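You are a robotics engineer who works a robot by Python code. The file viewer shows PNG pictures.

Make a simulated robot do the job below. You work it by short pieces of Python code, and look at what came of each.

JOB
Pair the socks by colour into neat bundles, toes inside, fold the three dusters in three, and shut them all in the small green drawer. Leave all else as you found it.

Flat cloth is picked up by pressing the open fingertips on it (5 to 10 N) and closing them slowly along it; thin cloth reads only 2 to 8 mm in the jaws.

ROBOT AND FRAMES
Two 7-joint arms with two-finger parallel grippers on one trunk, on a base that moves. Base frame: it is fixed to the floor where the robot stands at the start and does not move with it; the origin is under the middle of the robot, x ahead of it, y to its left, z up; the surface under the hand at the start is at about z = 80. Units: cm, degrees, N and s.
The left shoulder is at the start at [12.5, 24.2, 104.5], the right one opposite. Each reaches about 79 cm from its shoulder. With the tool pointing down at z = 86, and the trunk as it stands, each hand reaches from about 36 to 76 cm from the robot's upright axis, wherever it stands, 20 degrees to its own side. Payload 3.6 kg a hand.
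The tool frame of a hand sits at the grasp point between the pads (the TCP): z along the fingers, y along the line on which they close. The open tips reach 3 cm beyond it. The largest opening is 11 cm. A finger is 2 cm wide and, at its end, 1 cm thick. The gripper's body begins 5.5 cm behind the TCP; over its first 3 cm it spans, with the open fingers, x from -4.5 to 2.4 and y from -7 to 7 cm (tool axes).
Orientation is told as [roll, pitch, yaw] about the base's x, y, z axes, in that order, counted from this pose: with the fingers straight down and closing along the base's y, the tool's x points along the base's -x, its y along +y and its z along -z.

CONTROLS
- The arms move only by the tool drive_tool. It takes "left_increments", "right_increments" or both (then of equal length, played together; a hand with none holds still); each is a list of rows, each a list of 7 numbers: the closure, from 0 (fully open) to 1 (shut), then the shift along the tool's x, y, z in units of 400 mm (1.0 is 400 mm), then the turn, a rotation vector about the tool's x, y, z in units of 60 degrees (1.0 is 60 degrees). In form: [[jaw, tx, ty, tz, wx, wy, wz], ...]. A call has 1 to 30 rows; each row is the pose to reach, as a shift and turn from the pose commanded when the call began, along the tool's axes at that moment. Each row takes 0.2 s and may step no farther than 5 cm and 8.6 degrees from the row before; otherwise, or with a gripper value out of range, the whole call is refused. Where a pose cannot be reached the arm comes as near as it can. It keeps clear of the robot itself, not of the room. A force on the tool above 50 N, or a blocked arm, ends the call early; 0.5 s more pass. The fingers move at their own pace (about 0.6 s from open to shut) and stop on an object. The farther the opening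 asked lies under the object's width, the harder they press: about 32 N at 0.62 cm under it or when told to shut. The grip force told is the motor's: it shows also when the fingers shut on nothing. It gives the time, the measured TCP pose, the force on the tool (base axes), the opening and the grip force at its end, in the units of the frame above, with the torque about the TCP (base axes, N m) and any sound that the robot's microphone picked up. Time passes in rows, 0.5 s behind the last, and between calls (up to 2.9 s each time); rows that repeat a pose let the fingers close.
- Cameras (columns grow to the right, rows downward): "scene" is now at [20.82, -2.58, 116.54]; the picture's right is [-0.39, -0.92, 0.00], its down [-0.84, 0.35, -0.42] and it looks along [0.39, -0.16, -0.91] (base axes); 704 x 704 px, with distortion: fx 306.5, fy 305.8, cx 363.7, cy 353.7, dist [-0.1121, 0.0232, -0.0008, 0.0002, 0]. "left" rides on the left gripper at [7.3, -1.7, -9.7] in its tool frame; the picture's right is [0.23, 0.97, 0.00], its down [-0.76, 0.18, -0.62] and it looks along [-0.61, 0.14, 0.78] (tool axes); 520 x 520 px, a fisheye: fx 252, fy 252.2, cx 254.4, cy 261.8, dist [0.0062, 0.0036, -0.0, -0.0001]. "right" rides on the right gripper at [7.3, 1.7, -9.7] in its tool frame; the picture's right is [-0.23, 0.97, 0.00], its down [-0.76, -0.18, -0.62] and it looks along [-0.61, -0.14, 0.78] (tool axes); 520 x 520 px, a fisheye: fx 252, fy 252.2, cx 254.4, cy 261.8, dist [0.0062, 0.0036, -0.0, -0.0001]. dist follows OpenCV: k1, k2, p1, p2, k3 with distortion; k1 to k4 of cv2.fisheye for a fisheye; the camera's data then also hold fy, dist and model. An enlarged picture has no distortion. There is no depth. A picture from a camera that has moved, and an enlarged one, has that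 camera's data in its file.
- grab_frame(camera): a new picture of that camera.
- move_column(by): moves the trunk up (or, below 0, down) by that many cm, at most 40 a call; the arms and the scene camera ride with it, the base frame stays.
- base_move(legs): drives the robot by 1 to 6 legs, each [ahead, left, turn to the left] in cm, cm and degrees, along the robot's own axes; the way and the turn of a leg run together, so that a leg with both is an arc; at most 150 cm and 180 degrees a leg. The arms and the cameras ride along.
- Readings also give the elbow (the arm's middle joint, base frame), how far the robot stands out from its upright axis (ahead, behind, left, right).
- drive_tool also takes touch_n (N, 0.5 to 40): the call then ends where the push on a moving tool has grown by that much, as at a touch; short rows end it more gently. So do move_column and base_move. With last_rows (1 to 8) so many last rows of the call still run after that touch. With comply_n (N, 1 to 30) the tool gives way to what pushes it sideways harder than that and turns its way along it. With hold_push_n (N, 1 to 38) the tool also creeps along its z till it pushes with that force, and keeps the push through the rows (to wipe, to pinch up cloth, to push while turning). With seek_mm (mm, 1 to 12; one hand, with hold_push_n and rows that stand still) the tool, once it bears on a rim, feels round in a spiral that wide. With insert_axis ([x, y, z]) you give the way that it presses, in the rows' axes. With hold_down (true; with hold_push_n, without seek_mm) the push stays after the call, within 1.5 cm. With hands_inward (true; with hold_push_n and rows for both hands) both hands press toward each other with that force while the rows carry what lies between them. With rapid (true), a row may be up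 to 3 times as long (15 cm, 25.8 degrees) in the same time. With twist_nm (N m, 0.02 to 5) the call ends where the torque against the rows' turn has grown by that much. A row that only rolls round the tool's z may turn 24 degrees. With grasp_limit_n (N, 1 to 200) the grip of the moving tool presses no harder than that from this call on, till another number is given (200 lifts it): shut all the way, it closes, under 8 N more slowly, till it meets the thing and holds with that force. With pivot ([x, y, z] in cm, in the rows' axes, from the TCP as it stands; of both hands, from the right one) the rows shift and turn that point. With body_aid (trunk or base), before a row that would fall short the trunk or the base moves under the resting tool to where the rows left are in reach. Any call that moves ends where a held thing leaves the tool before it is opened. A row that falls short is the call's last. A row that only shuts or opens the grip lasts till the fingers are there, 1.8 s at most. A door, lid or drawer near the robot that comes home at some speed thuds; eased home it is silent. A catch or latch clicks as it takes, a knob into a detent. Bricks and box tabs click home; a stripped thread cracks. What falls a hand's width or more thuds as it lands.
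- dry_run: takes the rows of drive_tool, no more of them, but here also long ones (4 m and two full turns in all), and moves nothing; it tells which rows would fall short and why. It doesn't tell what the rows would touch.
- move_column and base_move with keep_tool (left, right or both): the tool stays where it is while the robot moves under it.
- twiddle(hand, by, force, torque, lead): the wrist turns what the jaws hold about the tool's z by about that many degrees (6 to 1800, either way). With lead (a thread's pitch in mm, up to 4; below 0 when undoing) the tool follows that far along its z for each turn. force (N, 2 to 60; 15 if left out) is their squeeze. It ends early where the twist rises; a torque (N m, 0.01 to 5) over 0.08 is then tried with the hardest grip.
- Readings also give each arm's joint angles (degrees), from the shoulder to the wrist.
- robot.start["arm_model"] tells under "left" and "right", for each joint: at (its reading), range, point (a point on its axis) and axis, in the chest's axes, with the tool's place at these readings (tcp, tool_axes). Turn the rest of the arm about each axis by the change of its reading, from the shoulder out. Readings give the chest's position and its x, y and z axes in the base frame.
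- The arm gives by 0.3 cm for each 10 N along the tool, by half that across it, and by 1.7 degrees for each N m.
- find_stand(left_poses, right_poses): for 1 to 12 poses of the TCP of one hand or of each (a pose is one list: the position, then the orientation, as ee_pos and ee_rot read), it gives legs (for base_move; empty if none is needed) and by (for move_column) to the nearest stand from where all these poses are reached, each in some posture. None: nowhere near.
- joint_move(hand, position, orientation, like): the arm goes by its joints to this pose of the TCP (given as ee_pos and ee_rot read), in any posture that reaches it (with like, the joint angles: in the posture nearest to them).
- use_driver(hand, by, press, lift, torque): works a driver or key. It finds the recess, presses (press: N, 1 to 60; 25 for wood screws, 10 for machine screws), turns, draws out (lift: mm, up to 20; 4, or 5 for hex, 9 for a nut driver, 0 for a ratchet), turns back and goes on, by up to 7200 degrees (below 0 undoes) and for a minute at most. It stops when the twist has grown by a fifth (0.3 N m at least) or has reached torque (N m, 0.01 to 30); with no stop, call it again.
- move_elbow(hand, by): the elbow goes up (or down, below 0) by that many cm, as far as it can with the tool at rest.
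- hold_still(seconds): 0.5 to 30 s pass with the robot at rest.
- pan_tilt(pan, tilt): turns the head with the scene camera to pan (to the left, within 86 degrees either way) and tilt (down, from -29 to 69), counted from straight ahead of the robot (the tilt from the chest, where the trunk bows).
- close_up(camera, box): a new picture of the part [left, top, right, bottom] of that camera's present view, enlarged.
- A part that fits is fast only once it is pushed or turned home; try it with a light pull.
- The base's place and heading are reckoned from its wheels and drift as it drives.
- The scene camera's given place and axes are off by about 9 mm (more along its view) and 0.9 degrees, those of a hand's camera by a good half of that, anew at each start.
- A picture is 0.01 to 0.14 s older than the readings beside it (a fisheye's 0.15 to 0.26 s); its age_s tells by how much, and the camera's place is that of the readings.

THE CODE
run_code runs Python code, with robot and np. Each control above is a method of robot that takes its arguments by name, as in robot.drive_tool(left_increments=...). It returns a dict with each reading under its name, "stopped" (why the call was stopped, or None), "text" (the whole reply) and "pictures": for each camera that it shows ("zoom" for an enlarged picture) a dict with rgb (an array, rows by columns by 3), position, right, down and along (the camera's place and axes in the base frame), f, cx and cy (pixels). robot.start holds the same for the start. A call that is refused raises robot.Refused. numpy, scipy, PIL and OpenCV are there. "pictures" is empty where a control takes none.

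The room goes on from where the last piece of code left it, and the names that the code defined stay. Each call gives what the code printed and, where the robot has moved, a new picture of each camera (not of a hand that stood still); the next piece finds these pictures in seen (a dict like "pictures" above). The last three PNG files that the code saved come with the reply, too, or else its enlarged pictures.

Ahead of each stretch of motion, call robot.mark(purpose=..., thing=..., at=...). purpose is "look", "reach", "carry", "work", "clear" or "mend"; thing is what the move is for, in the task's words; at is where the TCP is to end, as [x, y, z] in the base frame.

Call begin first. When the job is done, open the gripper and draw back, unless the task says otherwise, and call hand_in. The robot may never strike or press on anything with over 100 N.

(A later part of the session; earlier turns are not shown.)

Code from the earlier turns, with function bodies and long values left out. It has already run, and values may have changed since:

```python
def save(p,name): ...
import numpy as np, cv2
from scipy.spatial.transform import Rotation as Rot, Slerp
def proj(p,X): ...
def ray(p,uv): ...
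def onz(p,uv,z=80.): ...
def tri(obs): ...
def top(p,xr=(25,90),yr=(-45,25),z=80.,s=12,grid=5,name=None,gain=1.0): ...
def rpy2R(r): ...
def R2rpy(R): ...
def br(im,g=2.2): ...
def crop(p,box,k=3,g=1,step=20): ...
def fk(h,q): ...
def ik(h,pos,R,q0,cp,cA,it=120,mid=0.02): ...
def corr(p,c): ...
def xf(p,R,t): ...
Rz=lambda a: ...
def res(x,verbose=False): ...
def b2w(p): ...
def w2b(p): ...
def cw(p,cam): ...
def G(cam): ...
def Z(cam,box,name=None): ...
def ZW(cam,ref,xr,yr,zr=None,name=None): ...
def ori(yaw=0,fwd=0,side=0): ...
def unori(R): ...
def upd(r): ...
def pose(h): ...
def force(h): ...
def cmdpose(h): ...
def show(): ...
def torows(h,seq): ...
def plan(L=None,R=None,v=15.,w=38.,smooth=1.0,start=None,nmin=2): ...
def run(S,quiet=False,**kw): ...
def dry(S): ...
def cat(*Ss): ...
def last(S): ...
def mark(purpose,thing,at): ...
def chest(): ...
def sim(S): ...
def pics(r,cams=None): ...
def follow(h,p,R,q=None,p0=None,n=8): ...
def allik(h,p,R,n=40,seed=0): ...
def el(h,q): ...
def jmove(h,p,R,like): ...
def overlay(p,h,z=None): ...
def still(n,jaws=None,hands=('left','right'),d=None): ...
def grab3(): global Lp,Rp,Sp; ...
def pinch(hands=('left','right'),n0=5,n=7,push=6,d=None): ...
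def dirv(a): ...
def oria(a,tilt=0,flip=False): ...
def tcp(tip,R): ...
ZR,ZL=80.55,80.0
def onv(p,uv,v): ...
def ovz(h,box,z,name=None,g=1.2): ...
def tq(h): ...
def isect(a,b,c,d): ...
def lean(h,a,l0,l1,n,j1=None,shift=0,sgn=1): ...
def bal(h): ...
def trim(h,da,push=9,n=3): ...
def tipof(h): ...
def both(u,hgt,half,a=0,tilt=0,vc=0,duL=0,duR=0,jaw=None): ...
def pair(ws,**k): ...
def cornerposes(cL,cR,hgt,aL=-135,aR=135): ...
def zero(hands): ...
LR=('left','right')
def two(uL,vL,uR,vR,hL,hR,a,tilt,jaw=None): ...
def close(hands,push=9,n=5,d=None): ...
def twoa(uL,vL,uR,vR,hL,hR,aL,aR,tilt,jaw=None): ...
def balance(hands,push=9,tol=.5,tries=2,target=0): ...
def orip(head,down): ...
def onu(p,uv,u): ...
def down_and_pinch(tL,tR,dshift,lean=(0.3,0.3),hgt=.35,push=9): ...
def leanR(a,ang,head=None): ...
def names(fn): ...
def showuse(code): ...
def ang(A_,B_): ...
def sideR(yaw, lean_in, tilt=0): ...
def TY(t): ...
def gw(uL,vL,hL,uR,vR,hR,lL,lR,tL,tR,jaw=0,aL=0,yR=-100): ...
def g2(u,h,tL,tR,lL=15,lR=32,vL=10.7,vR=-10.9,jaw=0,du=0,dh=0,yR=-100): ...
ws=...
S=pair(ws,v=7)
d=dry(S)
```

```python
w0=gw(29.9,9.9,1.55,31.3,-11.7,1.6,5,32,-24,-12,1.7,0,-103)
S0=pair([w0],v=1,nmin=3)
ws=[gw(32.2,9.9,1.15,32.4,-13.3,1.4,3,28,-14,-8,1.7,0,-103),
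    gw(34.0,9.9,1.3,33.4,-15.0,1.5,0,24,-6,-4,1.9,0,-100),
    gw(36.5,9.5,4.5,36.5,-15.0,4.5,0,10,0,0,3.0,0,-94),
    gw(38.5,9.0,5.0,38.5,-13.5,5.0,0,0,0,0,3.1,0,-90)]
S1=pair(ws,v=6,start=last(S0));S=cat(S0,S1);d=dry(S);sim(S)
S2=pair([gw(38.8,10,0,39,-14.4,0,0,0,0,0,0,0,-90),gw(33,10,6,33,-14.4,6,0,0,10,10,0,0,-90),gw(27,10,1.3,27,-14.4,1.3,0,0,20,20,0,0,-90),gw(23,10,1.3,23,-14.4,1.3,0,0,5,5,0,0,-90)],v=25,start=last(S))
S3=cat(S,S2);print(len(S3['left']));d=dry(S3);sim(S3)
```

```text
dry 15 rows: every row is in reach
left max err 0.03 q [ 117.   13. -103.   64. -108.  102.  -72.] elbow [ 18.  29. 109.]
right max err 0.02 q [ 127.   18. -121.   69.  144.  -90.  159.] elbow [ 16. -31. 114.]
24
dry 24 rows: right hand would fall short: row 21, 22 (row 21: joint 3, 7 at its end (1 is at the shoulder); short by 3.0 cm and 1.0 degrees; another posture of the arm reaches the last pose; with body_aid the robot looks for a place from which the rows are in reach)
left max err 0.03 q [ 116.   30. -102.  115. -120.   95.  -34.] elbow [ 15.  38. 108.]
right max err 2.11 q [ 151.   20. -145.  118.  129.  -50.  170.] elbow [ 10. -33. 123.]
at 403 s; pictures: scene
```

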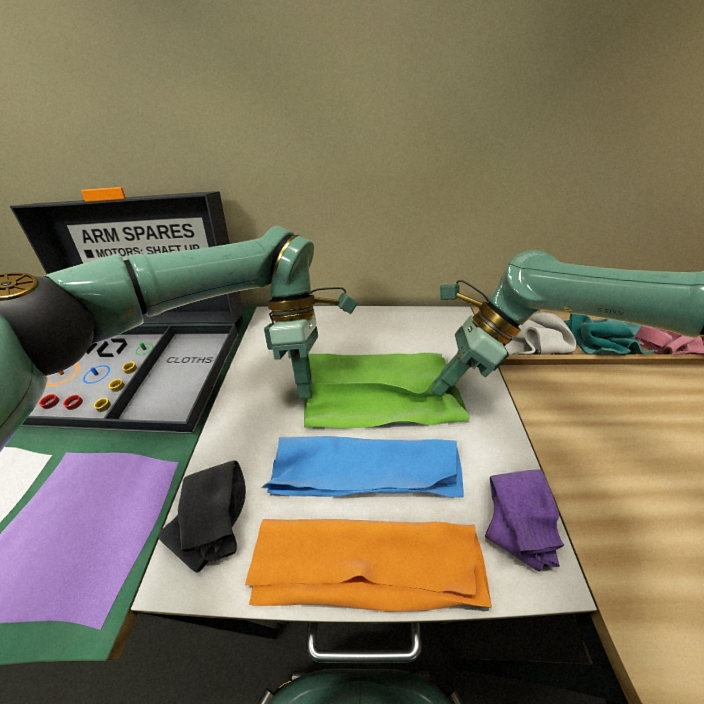

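```python
ws[2]=gw(36.5,10,4.3,36.5,-15.2,4.3,0,12,0,0,3.0,0,-94)
ws[3]=gw(38.5,10,5.0,38.5,-14.6,5.0,0,0,0,0,3.1,0,-90)
S1=pair(ws,v=6,start=last(S0));S=cat(S0,S1);d=dry(S)
if 'every row' in d['text']:
    mark('clear','green duster: let go and smooth the first flap',[38.5,10,88])
    r=run(S)
    grab3()
    zs=Z('scene',[270,290,490,510],'zs.png')
    top(zs,(20,50),(-20,16),80.8,s=22,grid=2,name='top.png',gain=1.2)
```

```text
dry 14 rows: every row is in reach
left joints allow a turn about the tool's z of: [100.0, -260.0] | right joints allow a turn about the tool's z of: [30.0, -360.0]
L [38.53 10.02 87.95] [89.9 -0.5 -0.2] F [0.2 0.1 0.4] w 3.05 g 0.1 q [ 117   14 -103   65 -108  102  -73] el [ 17.  30. 109.]
R [ 38.53 -14.63  88.57] [-89.8  -0.1  -0.2] F [ 0.2 -0.3 -0.1] w 3.08 g 0.0 q [ 127   19 -121   70  143  -90  158] el [ 16. -31. 114.]
t 406.6 stopped None
at 407 s; pictures: scene, right, left, zs.png, top.png
```

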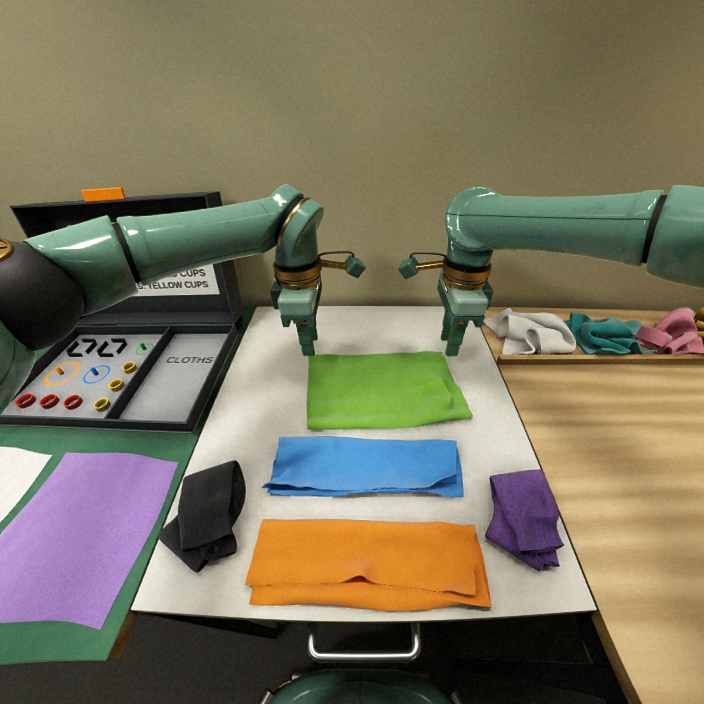

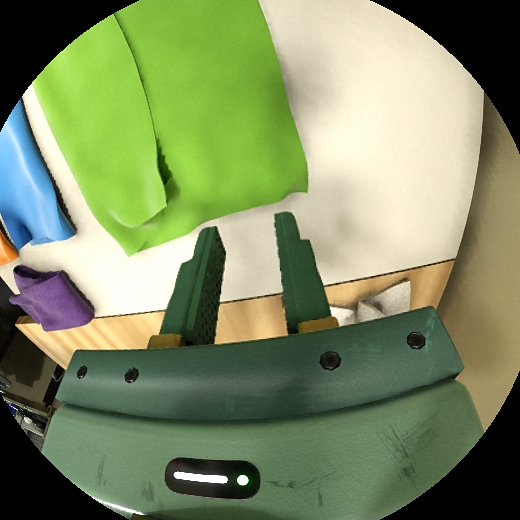

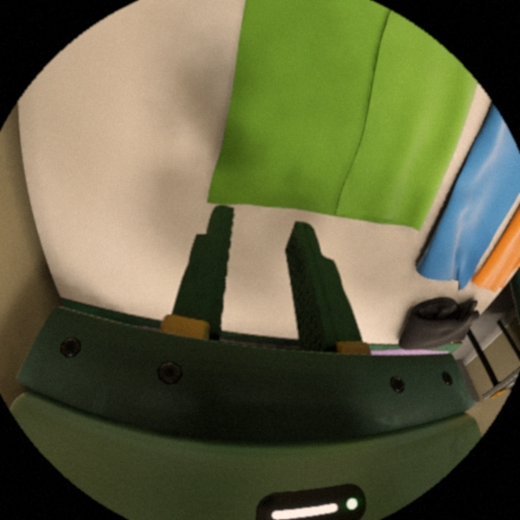

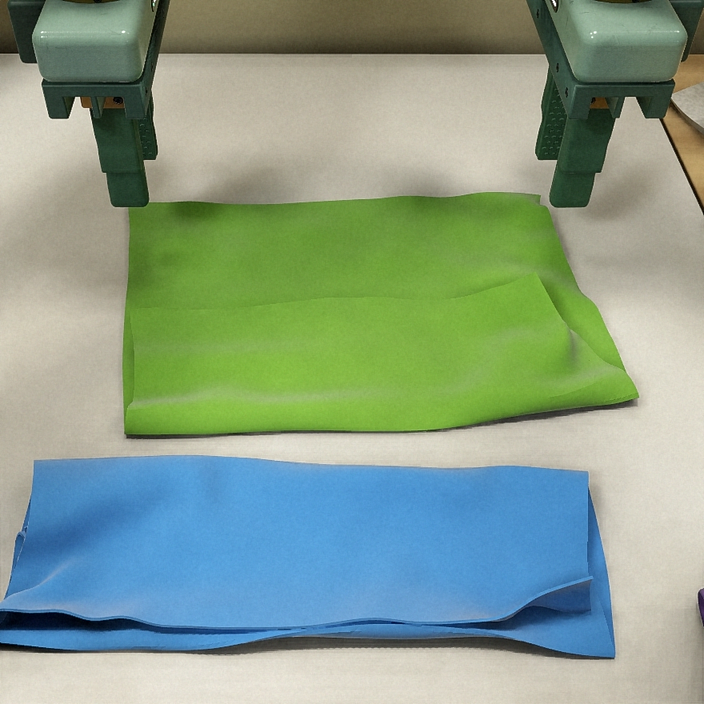

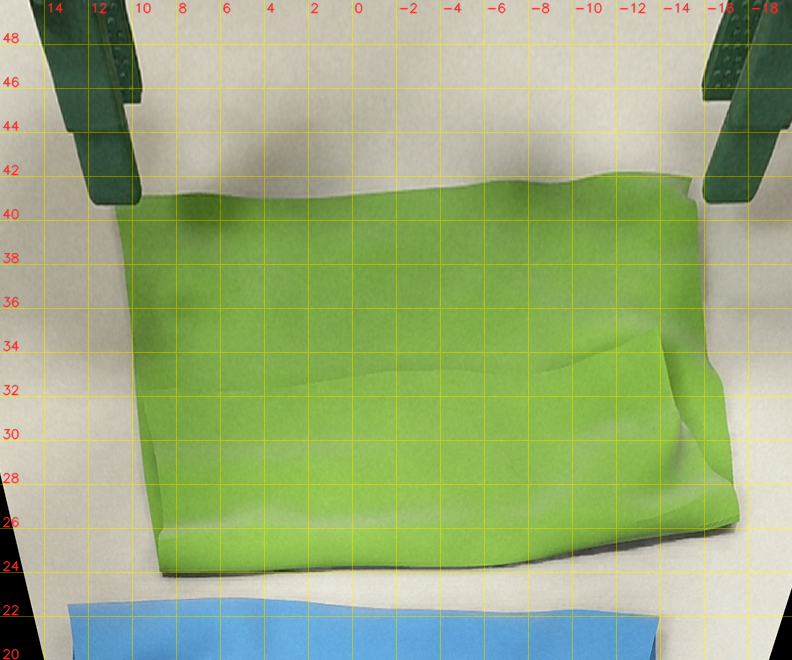

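```python
zr,imr=ovz('right',[100,90,340,330],80.7,'zr.png')
zl,iml=ovz('left',[170,110,370,310],80.2)
a_=top(zr,(24,46),(-20,-6),80.7,s=32,grid=1,gain=1.1)
b_=top(zl,(24,46),(2,16),80.2,s=32,grid=1,gain=1.3)
print(type(a_))
save(np.hstack([b_,a_]),'top.png')
zs2=Z('scene',[410,340,490,420],'zs.png')
```

```text
<class 'numpy.ndarray'>
at 407 s; pictures: zr.png, top.png, zs.png
```

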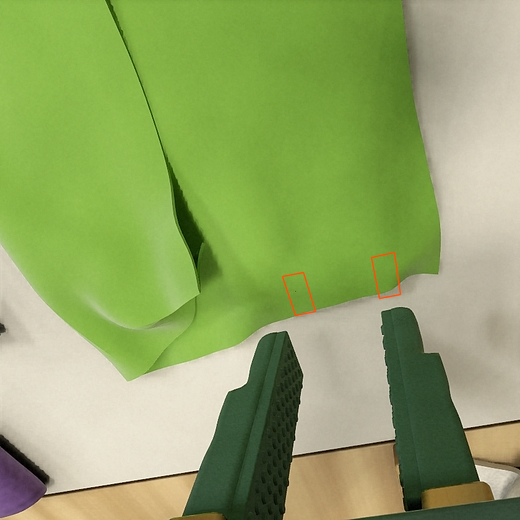

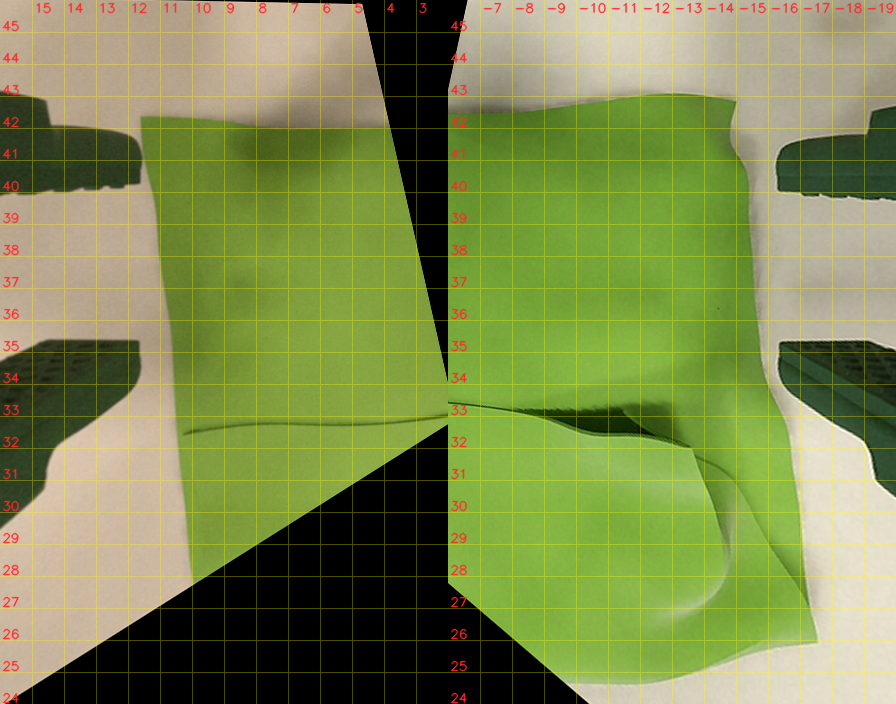

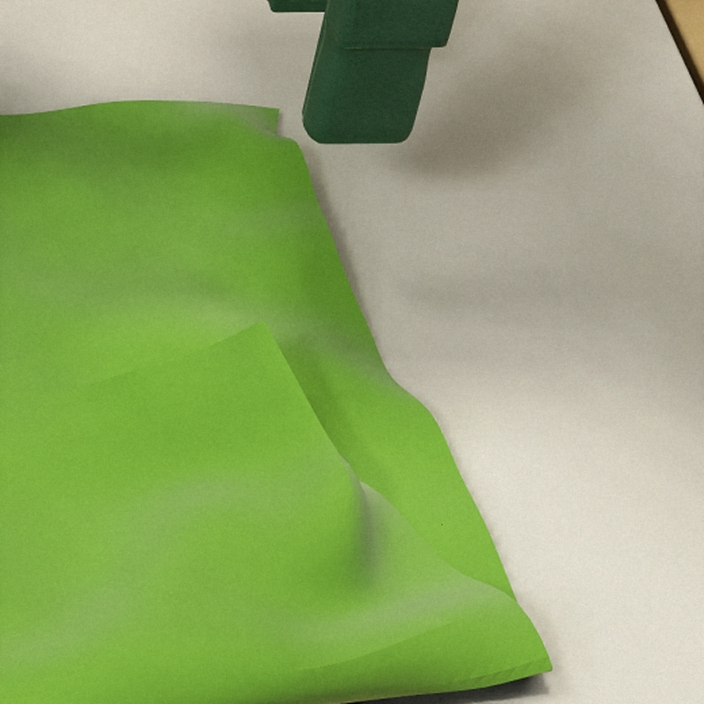

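```python
zr=Z('right',[115,150,205,240],'zr.png')
zs2=Z('scene',[420,365,480,425],'zs.png')
Lp=G('left')
print(onz(zr,(260,260),80.9))
```

```text
[ 31.59 -11.99  80.9 ]
at 407 s; pictures: zr.png, zs.png
```

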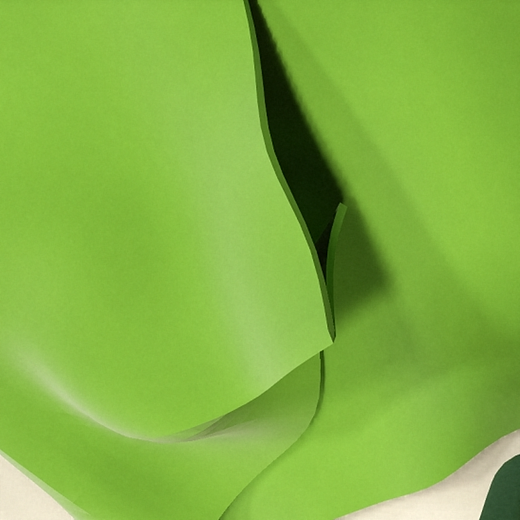

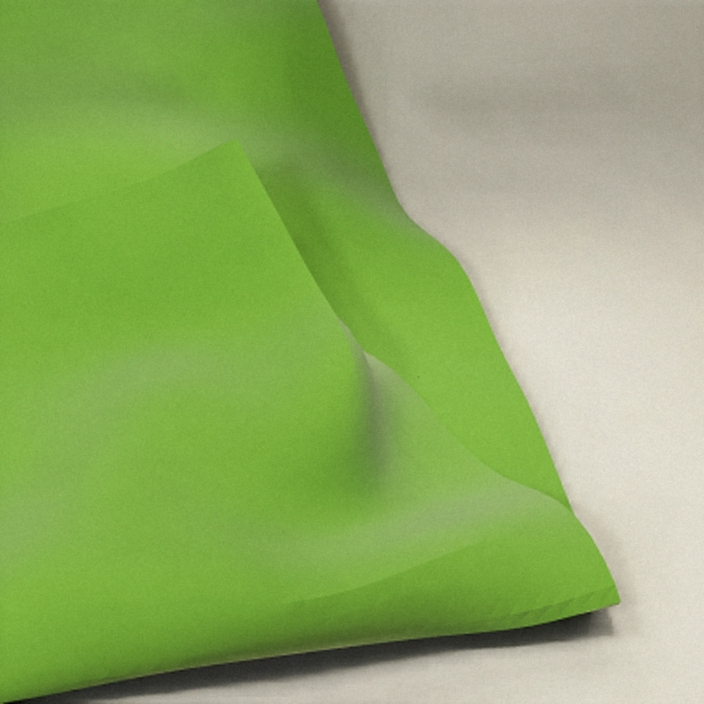

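```python
print('P',tri([(zr,(333,345)),(zs2,(236,142))]))
for k_ in [(290,372),(250,403),(215,425),(180,437)]:
    best=min([(tri([(zr,k_),(zs2,q_)])[1][0],q_) for q_ in [(236+ (365-236)*t, 142+(352-142)*t**0.93) for t in np.linspace(0,1,30)]])
    print('crease',k_,tri([(zr,k_),(zs2,best[1])]))
edge=np.array([(365,352),(390,365),(420,405),(460,445),(505,478),(560,500),(590,545),(618,602)],float)
ed=[tuple(edge[i]+(edge[i+1]-edge[i])*t) for i in range(len(edge)-1) for t in np.linspace(0,1,8)]
for k_ in [(322,380),(316,420),(290,448),(250,482),(222,515)]:
    best=min([(tri([(zr,k_),(zs2,q_)])[1][0],q_) for q_ in ed])
    print('edge',k_,np.round(best[1]),tri([(zr,k_),(zs2,best[1])]))
for z_ in (80.9,81.4,82): print('T',onz(zr,(343,205),z_))
```

```text
P (array([ 33.06, -12.97,  82.94]), [0.15, 0.15])
crease (290, 372) (array([ 32.57, -12.89,  83.51]), [0.03, 0.03])
crease (250, 403) (array([ 31.59, -13.31,  83.21]), [0.0, 0.0])
crease (215, 425) (array([ 30.84, -13.58,  83.12]), [0.01, 0.01])
crease (180, 437) (array([ 30.36, -13.56,  83.35]), [0.0, 0.0])
edge (322, 380) [365. 352.] (array([ 31.2 , -14.83,  80.21]), [0.37, 0.37])
edge (316, 420) [365. 352.] (array([ 30.99, -15.03,  80.58]), [0.05, 0.05])
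edge (290, 448) [386. 363.] (array([ 30.5 , -15.23,  80.94]), [0.01, 0.01])
edge (250, 482) [437. 422.] (array([ 29.43, -15.75,  80.9 ]), [0.01, 0.01])
edge (222, 515) [492. 469.] (array([ 28.57, -16.33,  80.9 ]), [0.01, 0.01])
T [ 33.25 -11.47  80.9 ]
T [ 33.46 -11.34  81.4 ]
T [ 33.71 -11.18  82.  ]
at 407 s; pictures: none, as the robot has not moved
```

```python
mark('reach','green duster: far left corner',[40,10.35,83])
S=plan(L=[tcp([39.99,10.35,ZL+2],oria(7,.3))+(3.05,),tcp([39.99,10.35,ZL+.35],oria(7,.3))+(3.05,)],
       R=[tcp([34.5,-17,ZR+4.2],sideR(-88,0))+(1.5,),tcp([32.4,-17,ZR+1.8],sideR(-86,0))+(0,)],v=7)
d=dry(S)
if 'every row' in d['text']:
    run(S,quiet=True);zero(('left',))
    run(still(3,None,('left',)),hold_push_n=9,quiet=True)
    if balance(('left',),9): r=close(('left',),9,n=5,d=[-1.09,-.13,0])
    else: show()
    zl,iml=ovz('left',[170,130,370,330],80.2,'zl.png')
    zs2=Z('scene',[410,345,490,425],'zs.png')
```

```text
dry 8 rows: every row is in reach
left joints allow a turn about the tool's z of: [100.0, -250.0] | right joints allow a turn about the tool's z of: [20.0, -360.0]
left joints allow a turn about the tool's z of: [100.0, -250.0]
bal {'left': (0.92, 9.5)}
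bal {'left': (0.83, 9.2)}
bal {'left': (-0.19, 8.5)}
left joints allow a turn about the tool's z of: [110.0, -250.0]
L [39.   10.22 82.93] [97.2 -0.1 -0.2] F [1.5 0.5 8.1] w 0.0 g 1.7 q [ 111   14 -104   63 -110   97  -64] el [ 18.  30. 106.]
R [ 32.29 -16.95  85.37] [-86.    0.3   0.1] F [ 0.5 -0.2 -0.1] w 0.0 g 24.9 q [ 130   30 -124   92  134  -80  161] el [ 13. -37. 114.]
t 412.1 stopped None
at 412 s; pictures: scene, right, left, zl.png, zs.png
```

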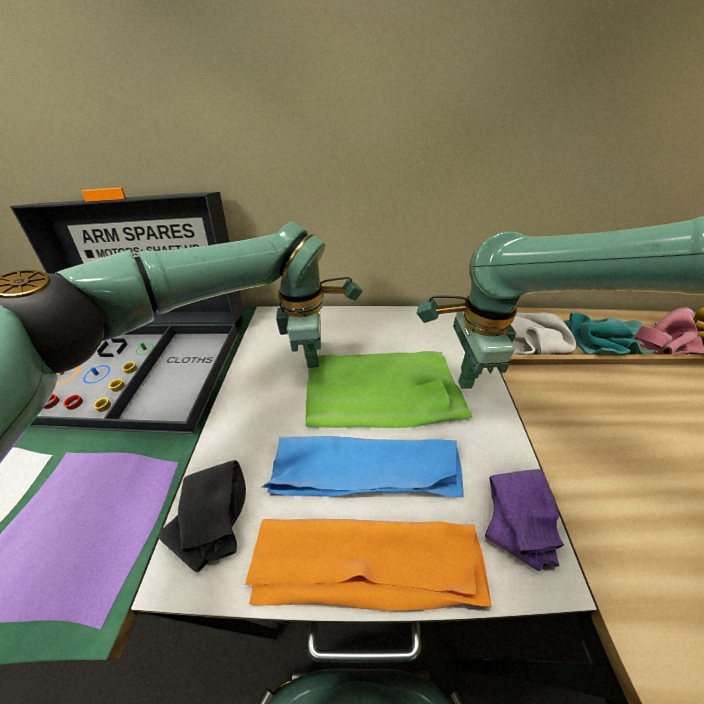

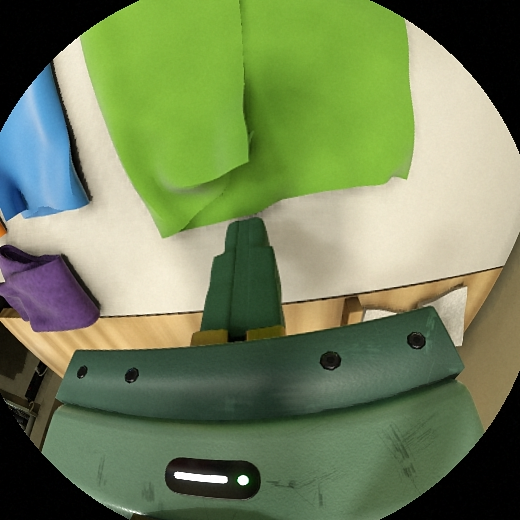

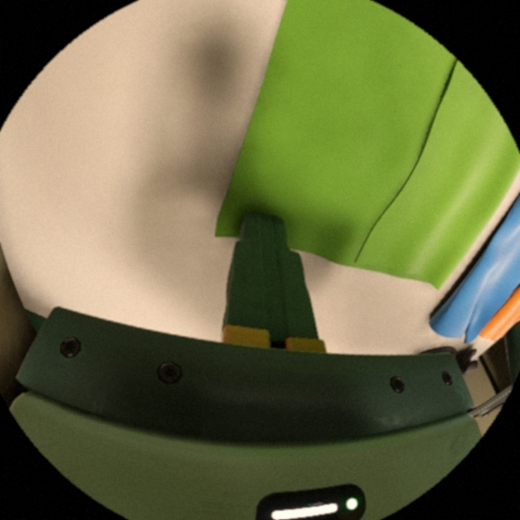

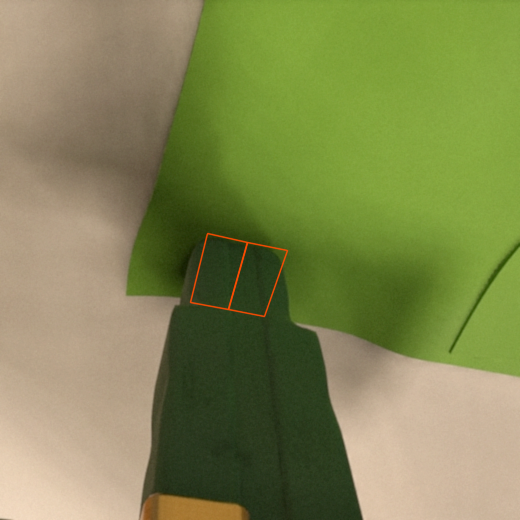

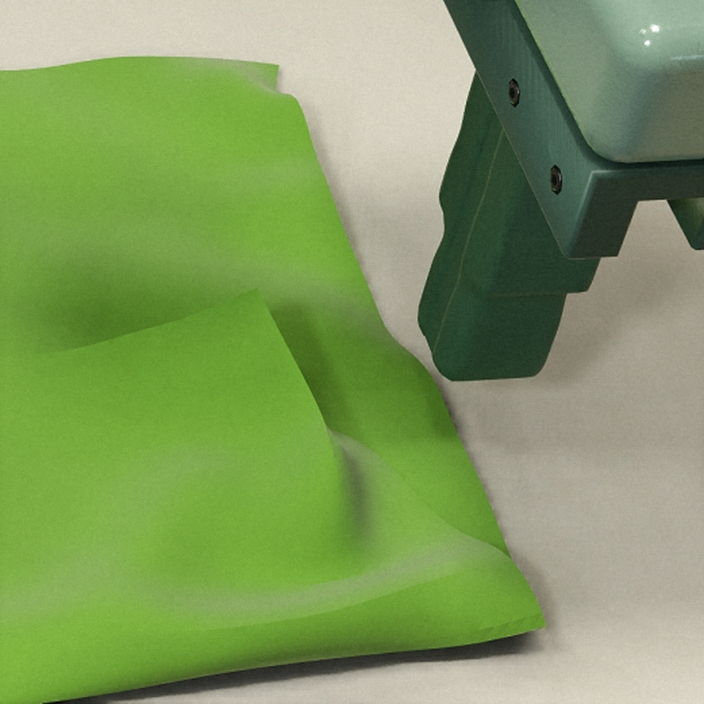

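```python
mark('mend','green duster: wipe the tucked corner out',[33,-17.5,84])
Rv=sideR(-86,0)
S=plan(R=[tcp([32.6,-14.5,ZR+1.7],Rv)+(0,),tcp([32.6,-11.8,ZR+1.6],Rv)+(0,),tcp([32.6,-12.0,ZR+.5],Rv)+(0,),tcp([32.9,-15,ZR+.4],Rv)+(0,),tcp([33.1,-18,ZR+.45],Rv)+(0,),tcp([35,-18,ZR+3.5],Rv)+(1.5,),tcp([39,-14.8,ZR+4.5],sideR(-86,0))+(3.05,)],v=5,smooth=.4)
d=dry(S);print(len(S['right']))
if 'every row' in d['text']:
    r=run(S)
    zr,imr=ovz('right',[100,90,340,330],80.7,'zr.png')
    zs2=Z('scene',[410,345,490,425],'zs.png')
```

```text
dry 22 rows: every row is in reach
22
right joints allow a turn about the tool's z of: [30.0, -360.0]
L [39.01 10.21 82.93] [97.2 -0.2 -0.2] F [1.2 0.7 8.1] w 0.0 g 1.6 q [ 111   14 -104   63 -110   97  -64] el [ 18.  30. 106.]
R [ 39.02 -14.8   87.99] [-86.   -0.3   0.2] F [ 0.2 -0.4  0. ] w 2.9 g 0.0 q [ 126   19 -120   68  143  -91  153] el [ 16. -31. 113.]
t 416.9 stopped None
at 417 s; pictures: scene, right, zr.png, zs.png
```

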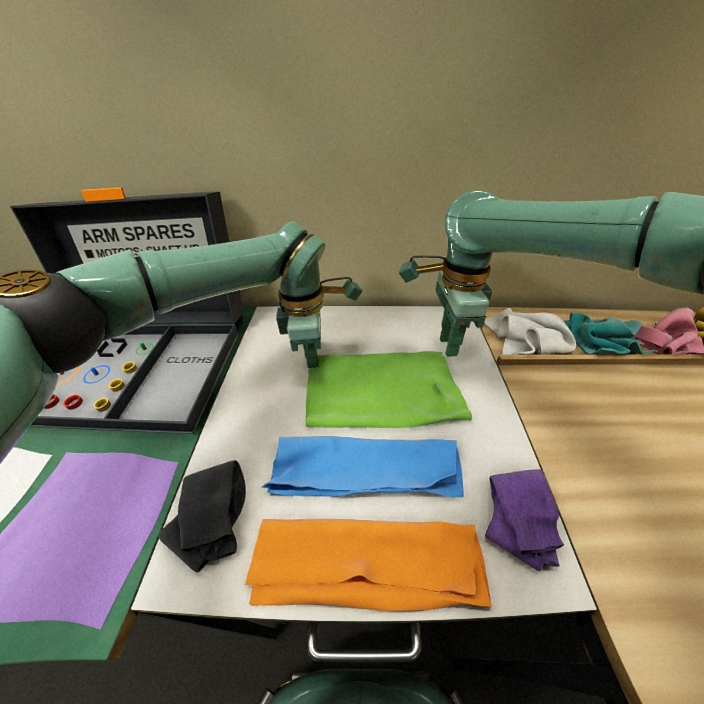

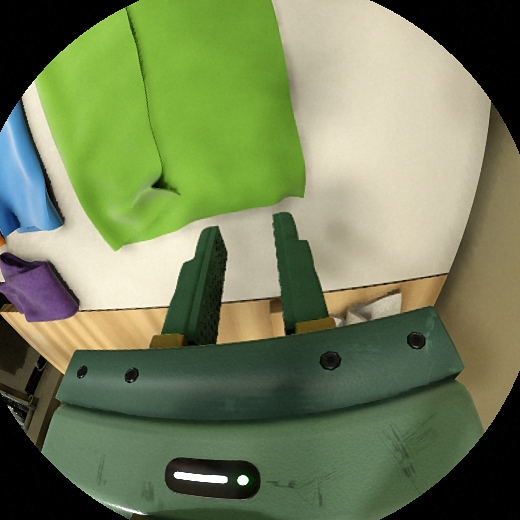

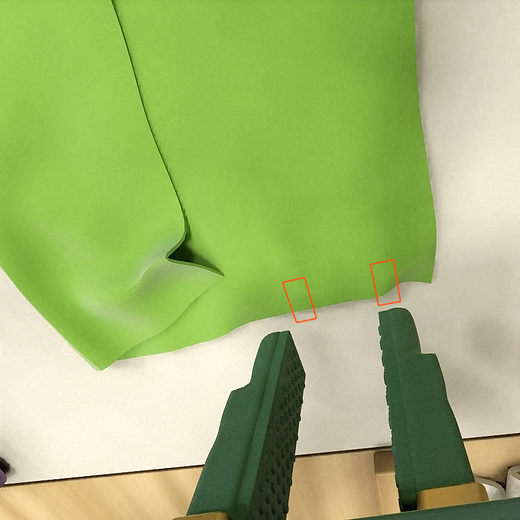

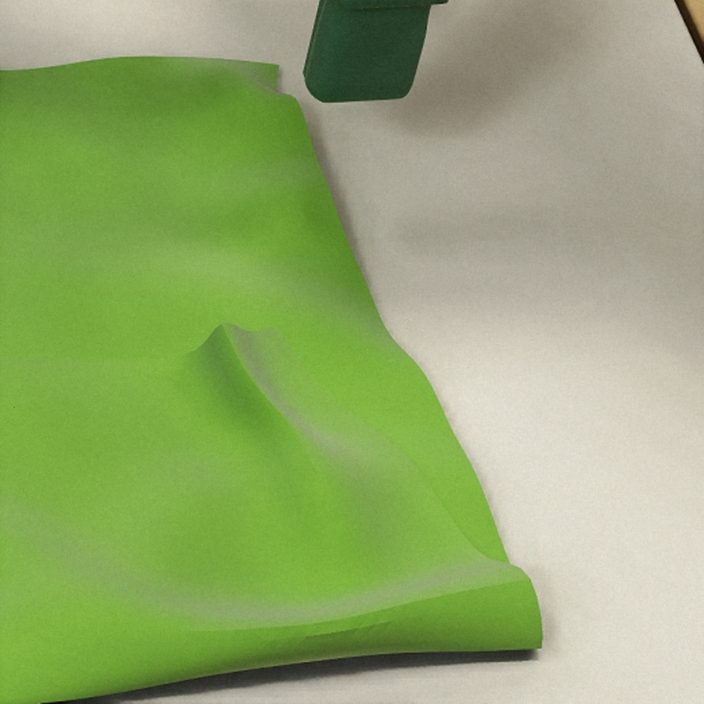

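```python
mark('mend','green duster: far left corner, new pinch',[39.5,10.5,85.5])
S=plan(L=[tcp([39.0,10.25,ZL+1.0],oria(7,0))+(0,),tcp([39.3,10.0,ZL+2.6],oria(7,0))+(3.7,)],v=4)
r=run(S,quiet=True)
zr,imr=ovz('right',[170,110,350,290],80.7)
zl,iml=ovz('left',[170,130,350,310],80.2)
a_=top(zr,(33,46),(-19,-10),80.7,s=50,grid=1,gain=1.1)
b_=top(zl,(33,46),(6,15),80.2,s=50,grid=1,gain=1.3)
save(np.hstack([b_,a_]),'top.png');save(np.hstack([iml,imr]),'z.png')
```

```text
left joints allow a turn about the tool's z of: [100.0, -260.0]
at 418 s; pictures: scene, left, top.png, z.png
```

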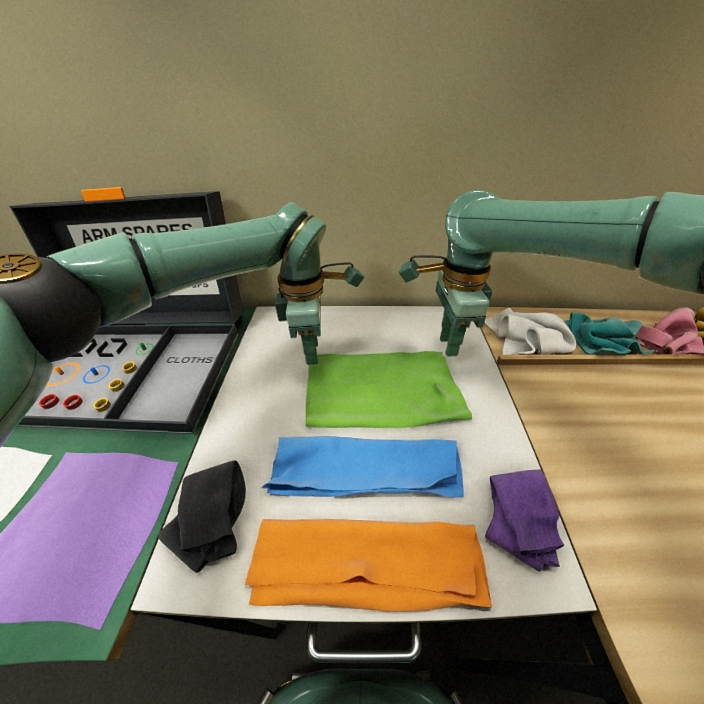

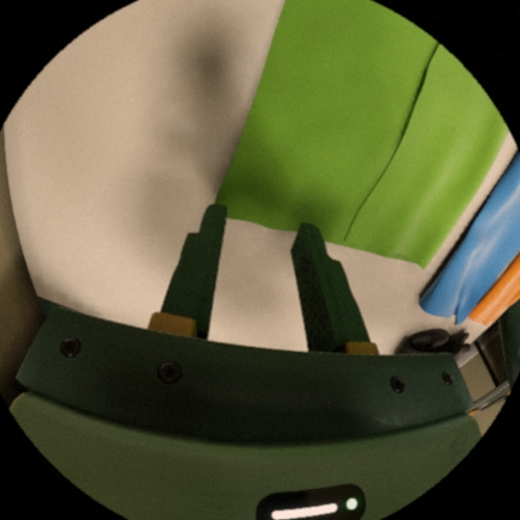

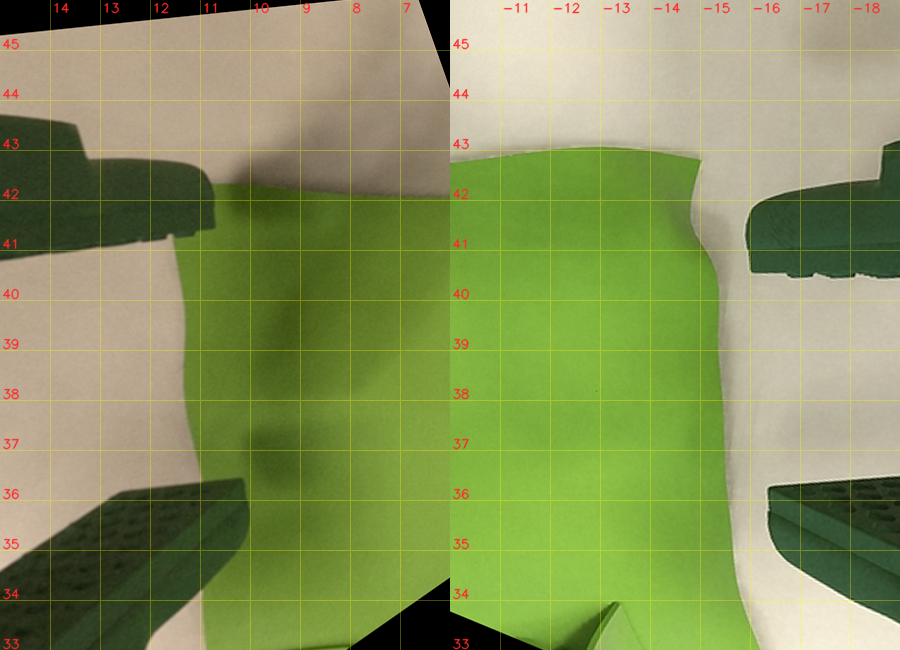

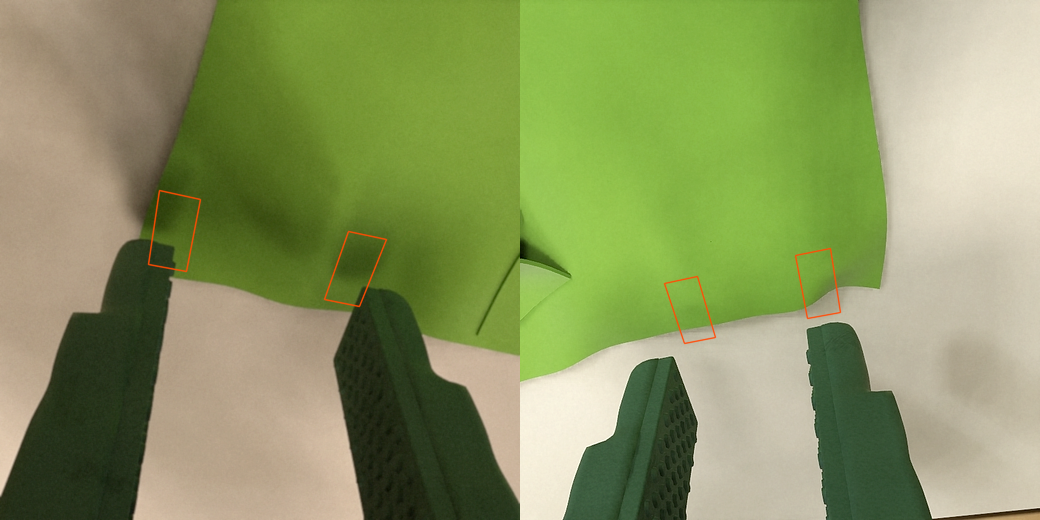

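```python
def RX(a): return Rot.from_euler('x',a,degrees=True).as_matrix()
RL_=oria(7,.3)@RX(-.85);RR_=sideR(-86,0)
mark('reach','green duster: pinch both far corners',[40.2,10.8,83])
S=plan(L=[tcp([40.2,10.82,ZL+1.6],RL_)+(3.7,),tcp([40.2,10.82,ZL+.35],RL_)+(3.7,)],R=[tcp([40.5,-14.55,ZR+1.8],RR_)+(3.7,),tcp([40.5,-14.55,ZR+.35],RR_)+(3.7,)],v=4)
run(S,quiet=True);zero(LR)
run(still(3,None,LR),hold_push_n=9,quiet=True)
if balance(LR,9,tries=3): r=close(LR,9,n=6,d={'left':[-.8,-.1,0],'right':[-.8,-.05,0]})
else: show()
zr,imr=ovz('right',[170,130,350,310],80.7)
zl,iml=ovz('left',[170,130,350,310],80.2)
save(np.hstack([iml,imr]),'z.png')
```

```text
left joints allow a turn about the tool's z of: [100.0, -260.0] | right joints allow a turn about the tool's z of: [30.0, -340.0]
left joints allow a turn about the tool's z of: [100.0, -260.0] | right joints allow a turn about the tool's z of: [30.0, -340.0]
bal {'left': (0.7, 10.8), 'right': (-0.43, 7.8)}
bal {'left': (0.71, 8.4), 'right': (0.08, 8.4)}
bal {'left': (0.7, 8.7), 'right': (-0.07, 8.0)}
bal {'left': (0.81, 6.7), 'right': (-0.03, 10.5)}
L [40.26 10.81 82.85] [97.5 -1.5 -0.5] F [ 0.5 -0.1  6.7] w 3.73 g 0.0 q [ 111   12 -104   56 -108   98  -70] el [ 18.  28. 106.]
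R [ 40.51 -14.6   83.49] [-86.1   0.1  -0.1] F [ 0.7 -0.4 10.5] w 3.5 g 0.0 q [ 119   16 -120   62  139  -87  150] el [ 17. -30. 110.]
t 423.2 stopped None
at 423 s; pictures: scene, right, left, z.png
```

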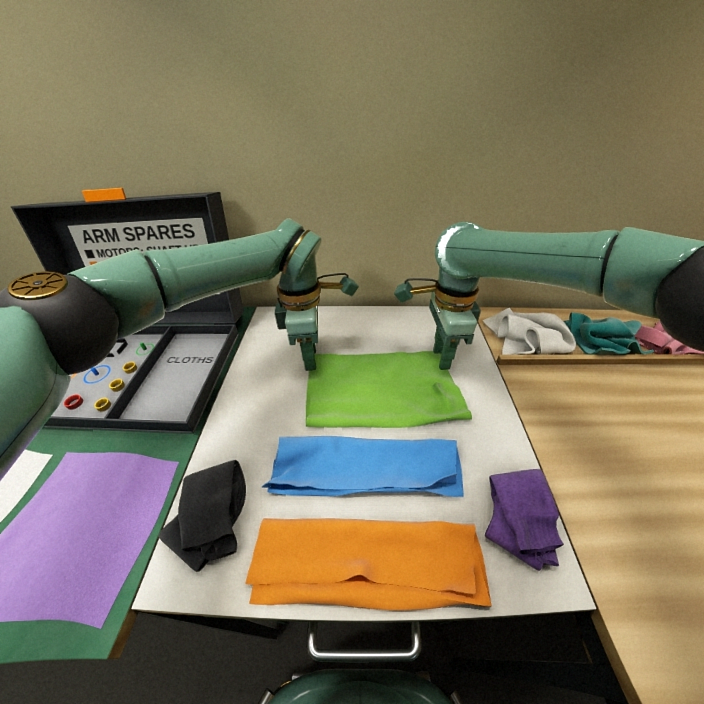

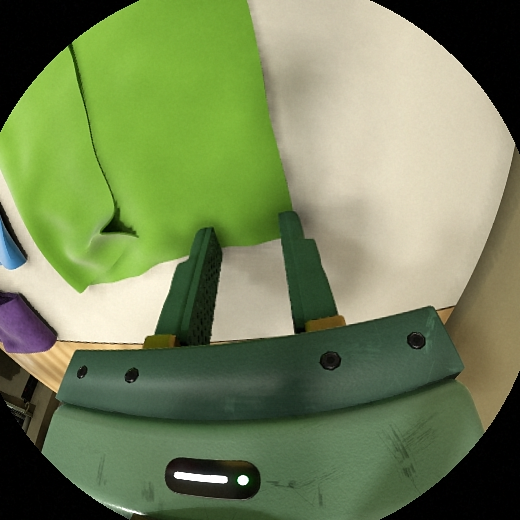

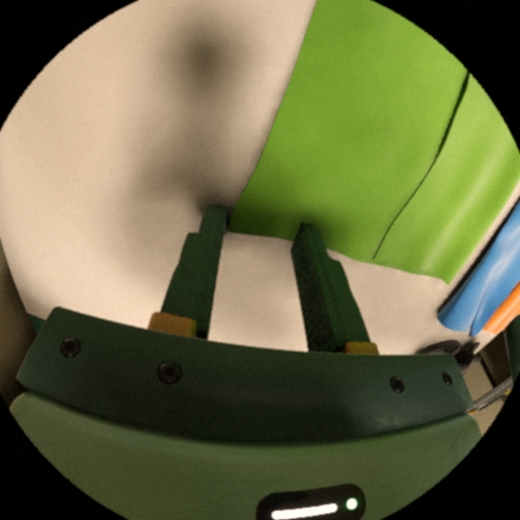

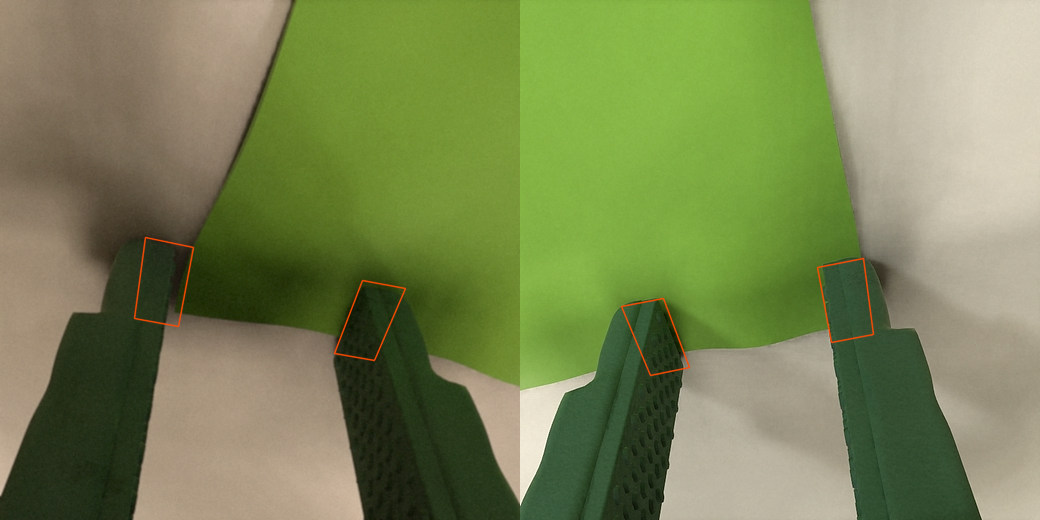

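```python
r=close(LR,9,n=6,d={'left':[-.9,-.11,0],'right':[-.8,-.05,0]})
zr,imr=ovz('right',[170,130,350,310],80.7)
zl,iml=ovz('left',[170,130,350,310],80.2)
save(np.hstack([iml,imr]),'z.png')
```

```text
left joints allow a turn about the tool's z of: [100.0, -260.0] | right joints allow a turn about the tool's z of: [30.0, -350.0]
L [39.42 10.73 82.88] [97.3 -1.2 -0.4] F [2.1 0.3 9.3] w 0.88 g 3.9 q [ 111   13 -104   60 -108   98  -67] el [ 18.  29. 106.]
R [ 39.77 -14.63  83.48] [-86.4   0.3   0.1] F [ 3.4 -0.2  9.8] w 0.25 g 17.0 q [ 120   18 -120   65  138  -86  152] el [ 17. -31. 110.]
t 425.2 stopped None
at 425 s; pictures: scene, right, left, z.png
```

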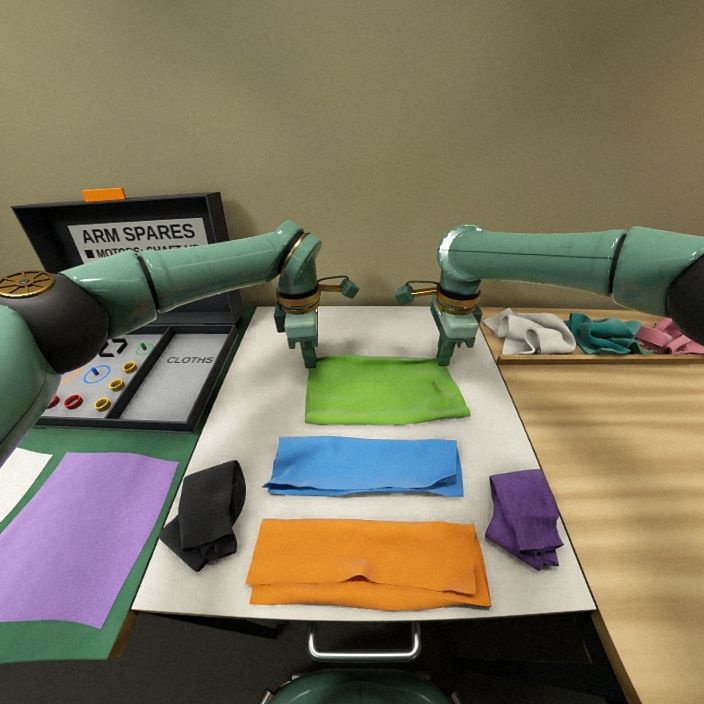

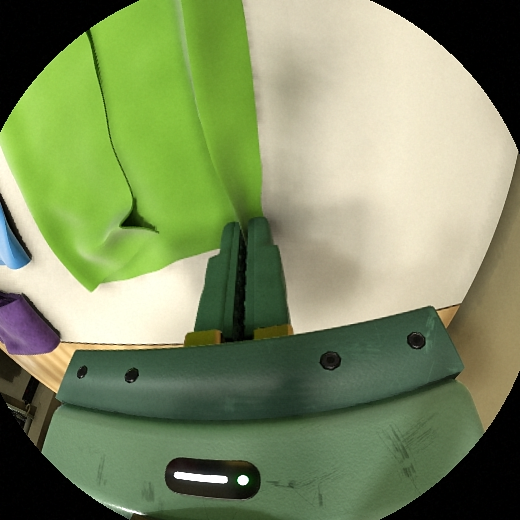

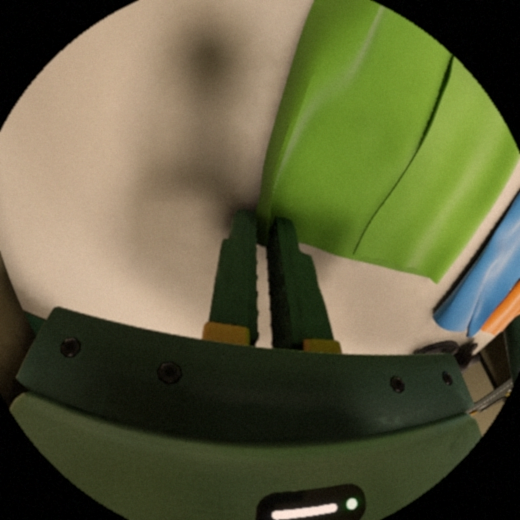

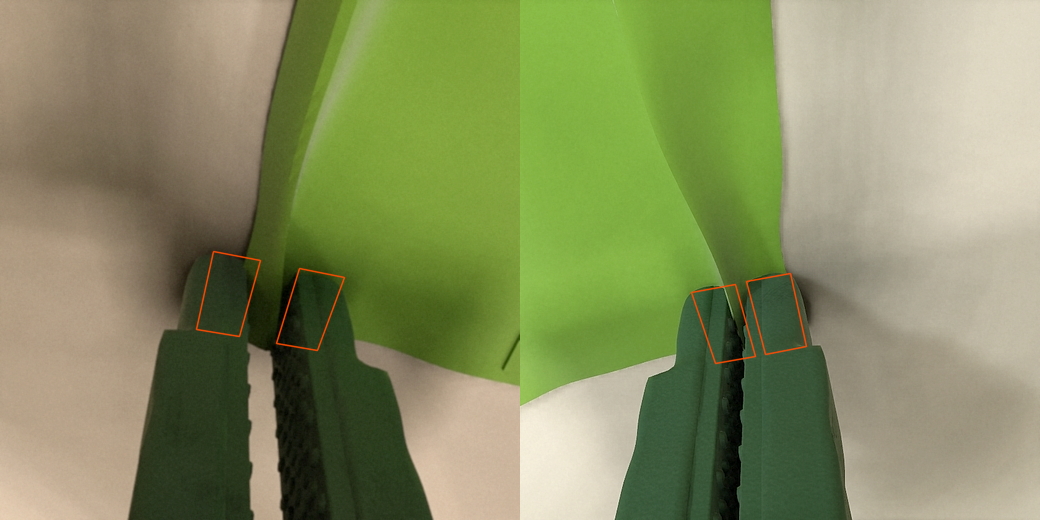

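```python
upd(robot.hold_still(seconds=0.5));show()
grab3()
zs=Z('scene',[270,290,490,510],'zs.png')
top(zs,(20,50),(-20,16),80.8,s=22,grid=2,name='top.png',gain=1.2)
zl,iml=ovz('left',[170,130,350,310],80.2,'zl.png')
```

```text
L [39.42 10.74 82.88] [97.3 -1.2 -0.4] F [2.1 0.  9.5] w 0.88 g 3.7 q [ 111   13 -104   60 -108   98  -67] el [ 18.  29. 106.]
R [ 39.77 -14.63  83.48] [-86.4   0.3   0.1] F [ 3.4 -0.2 10. ] w 0.25 g 16.8 q [ 120   18 -120   65  138  -86  152] el [ 17. -31. 110.]
t 425.7 stopped None
at 426 s; pictures: scene, zs.png, top.png, zl.png
```

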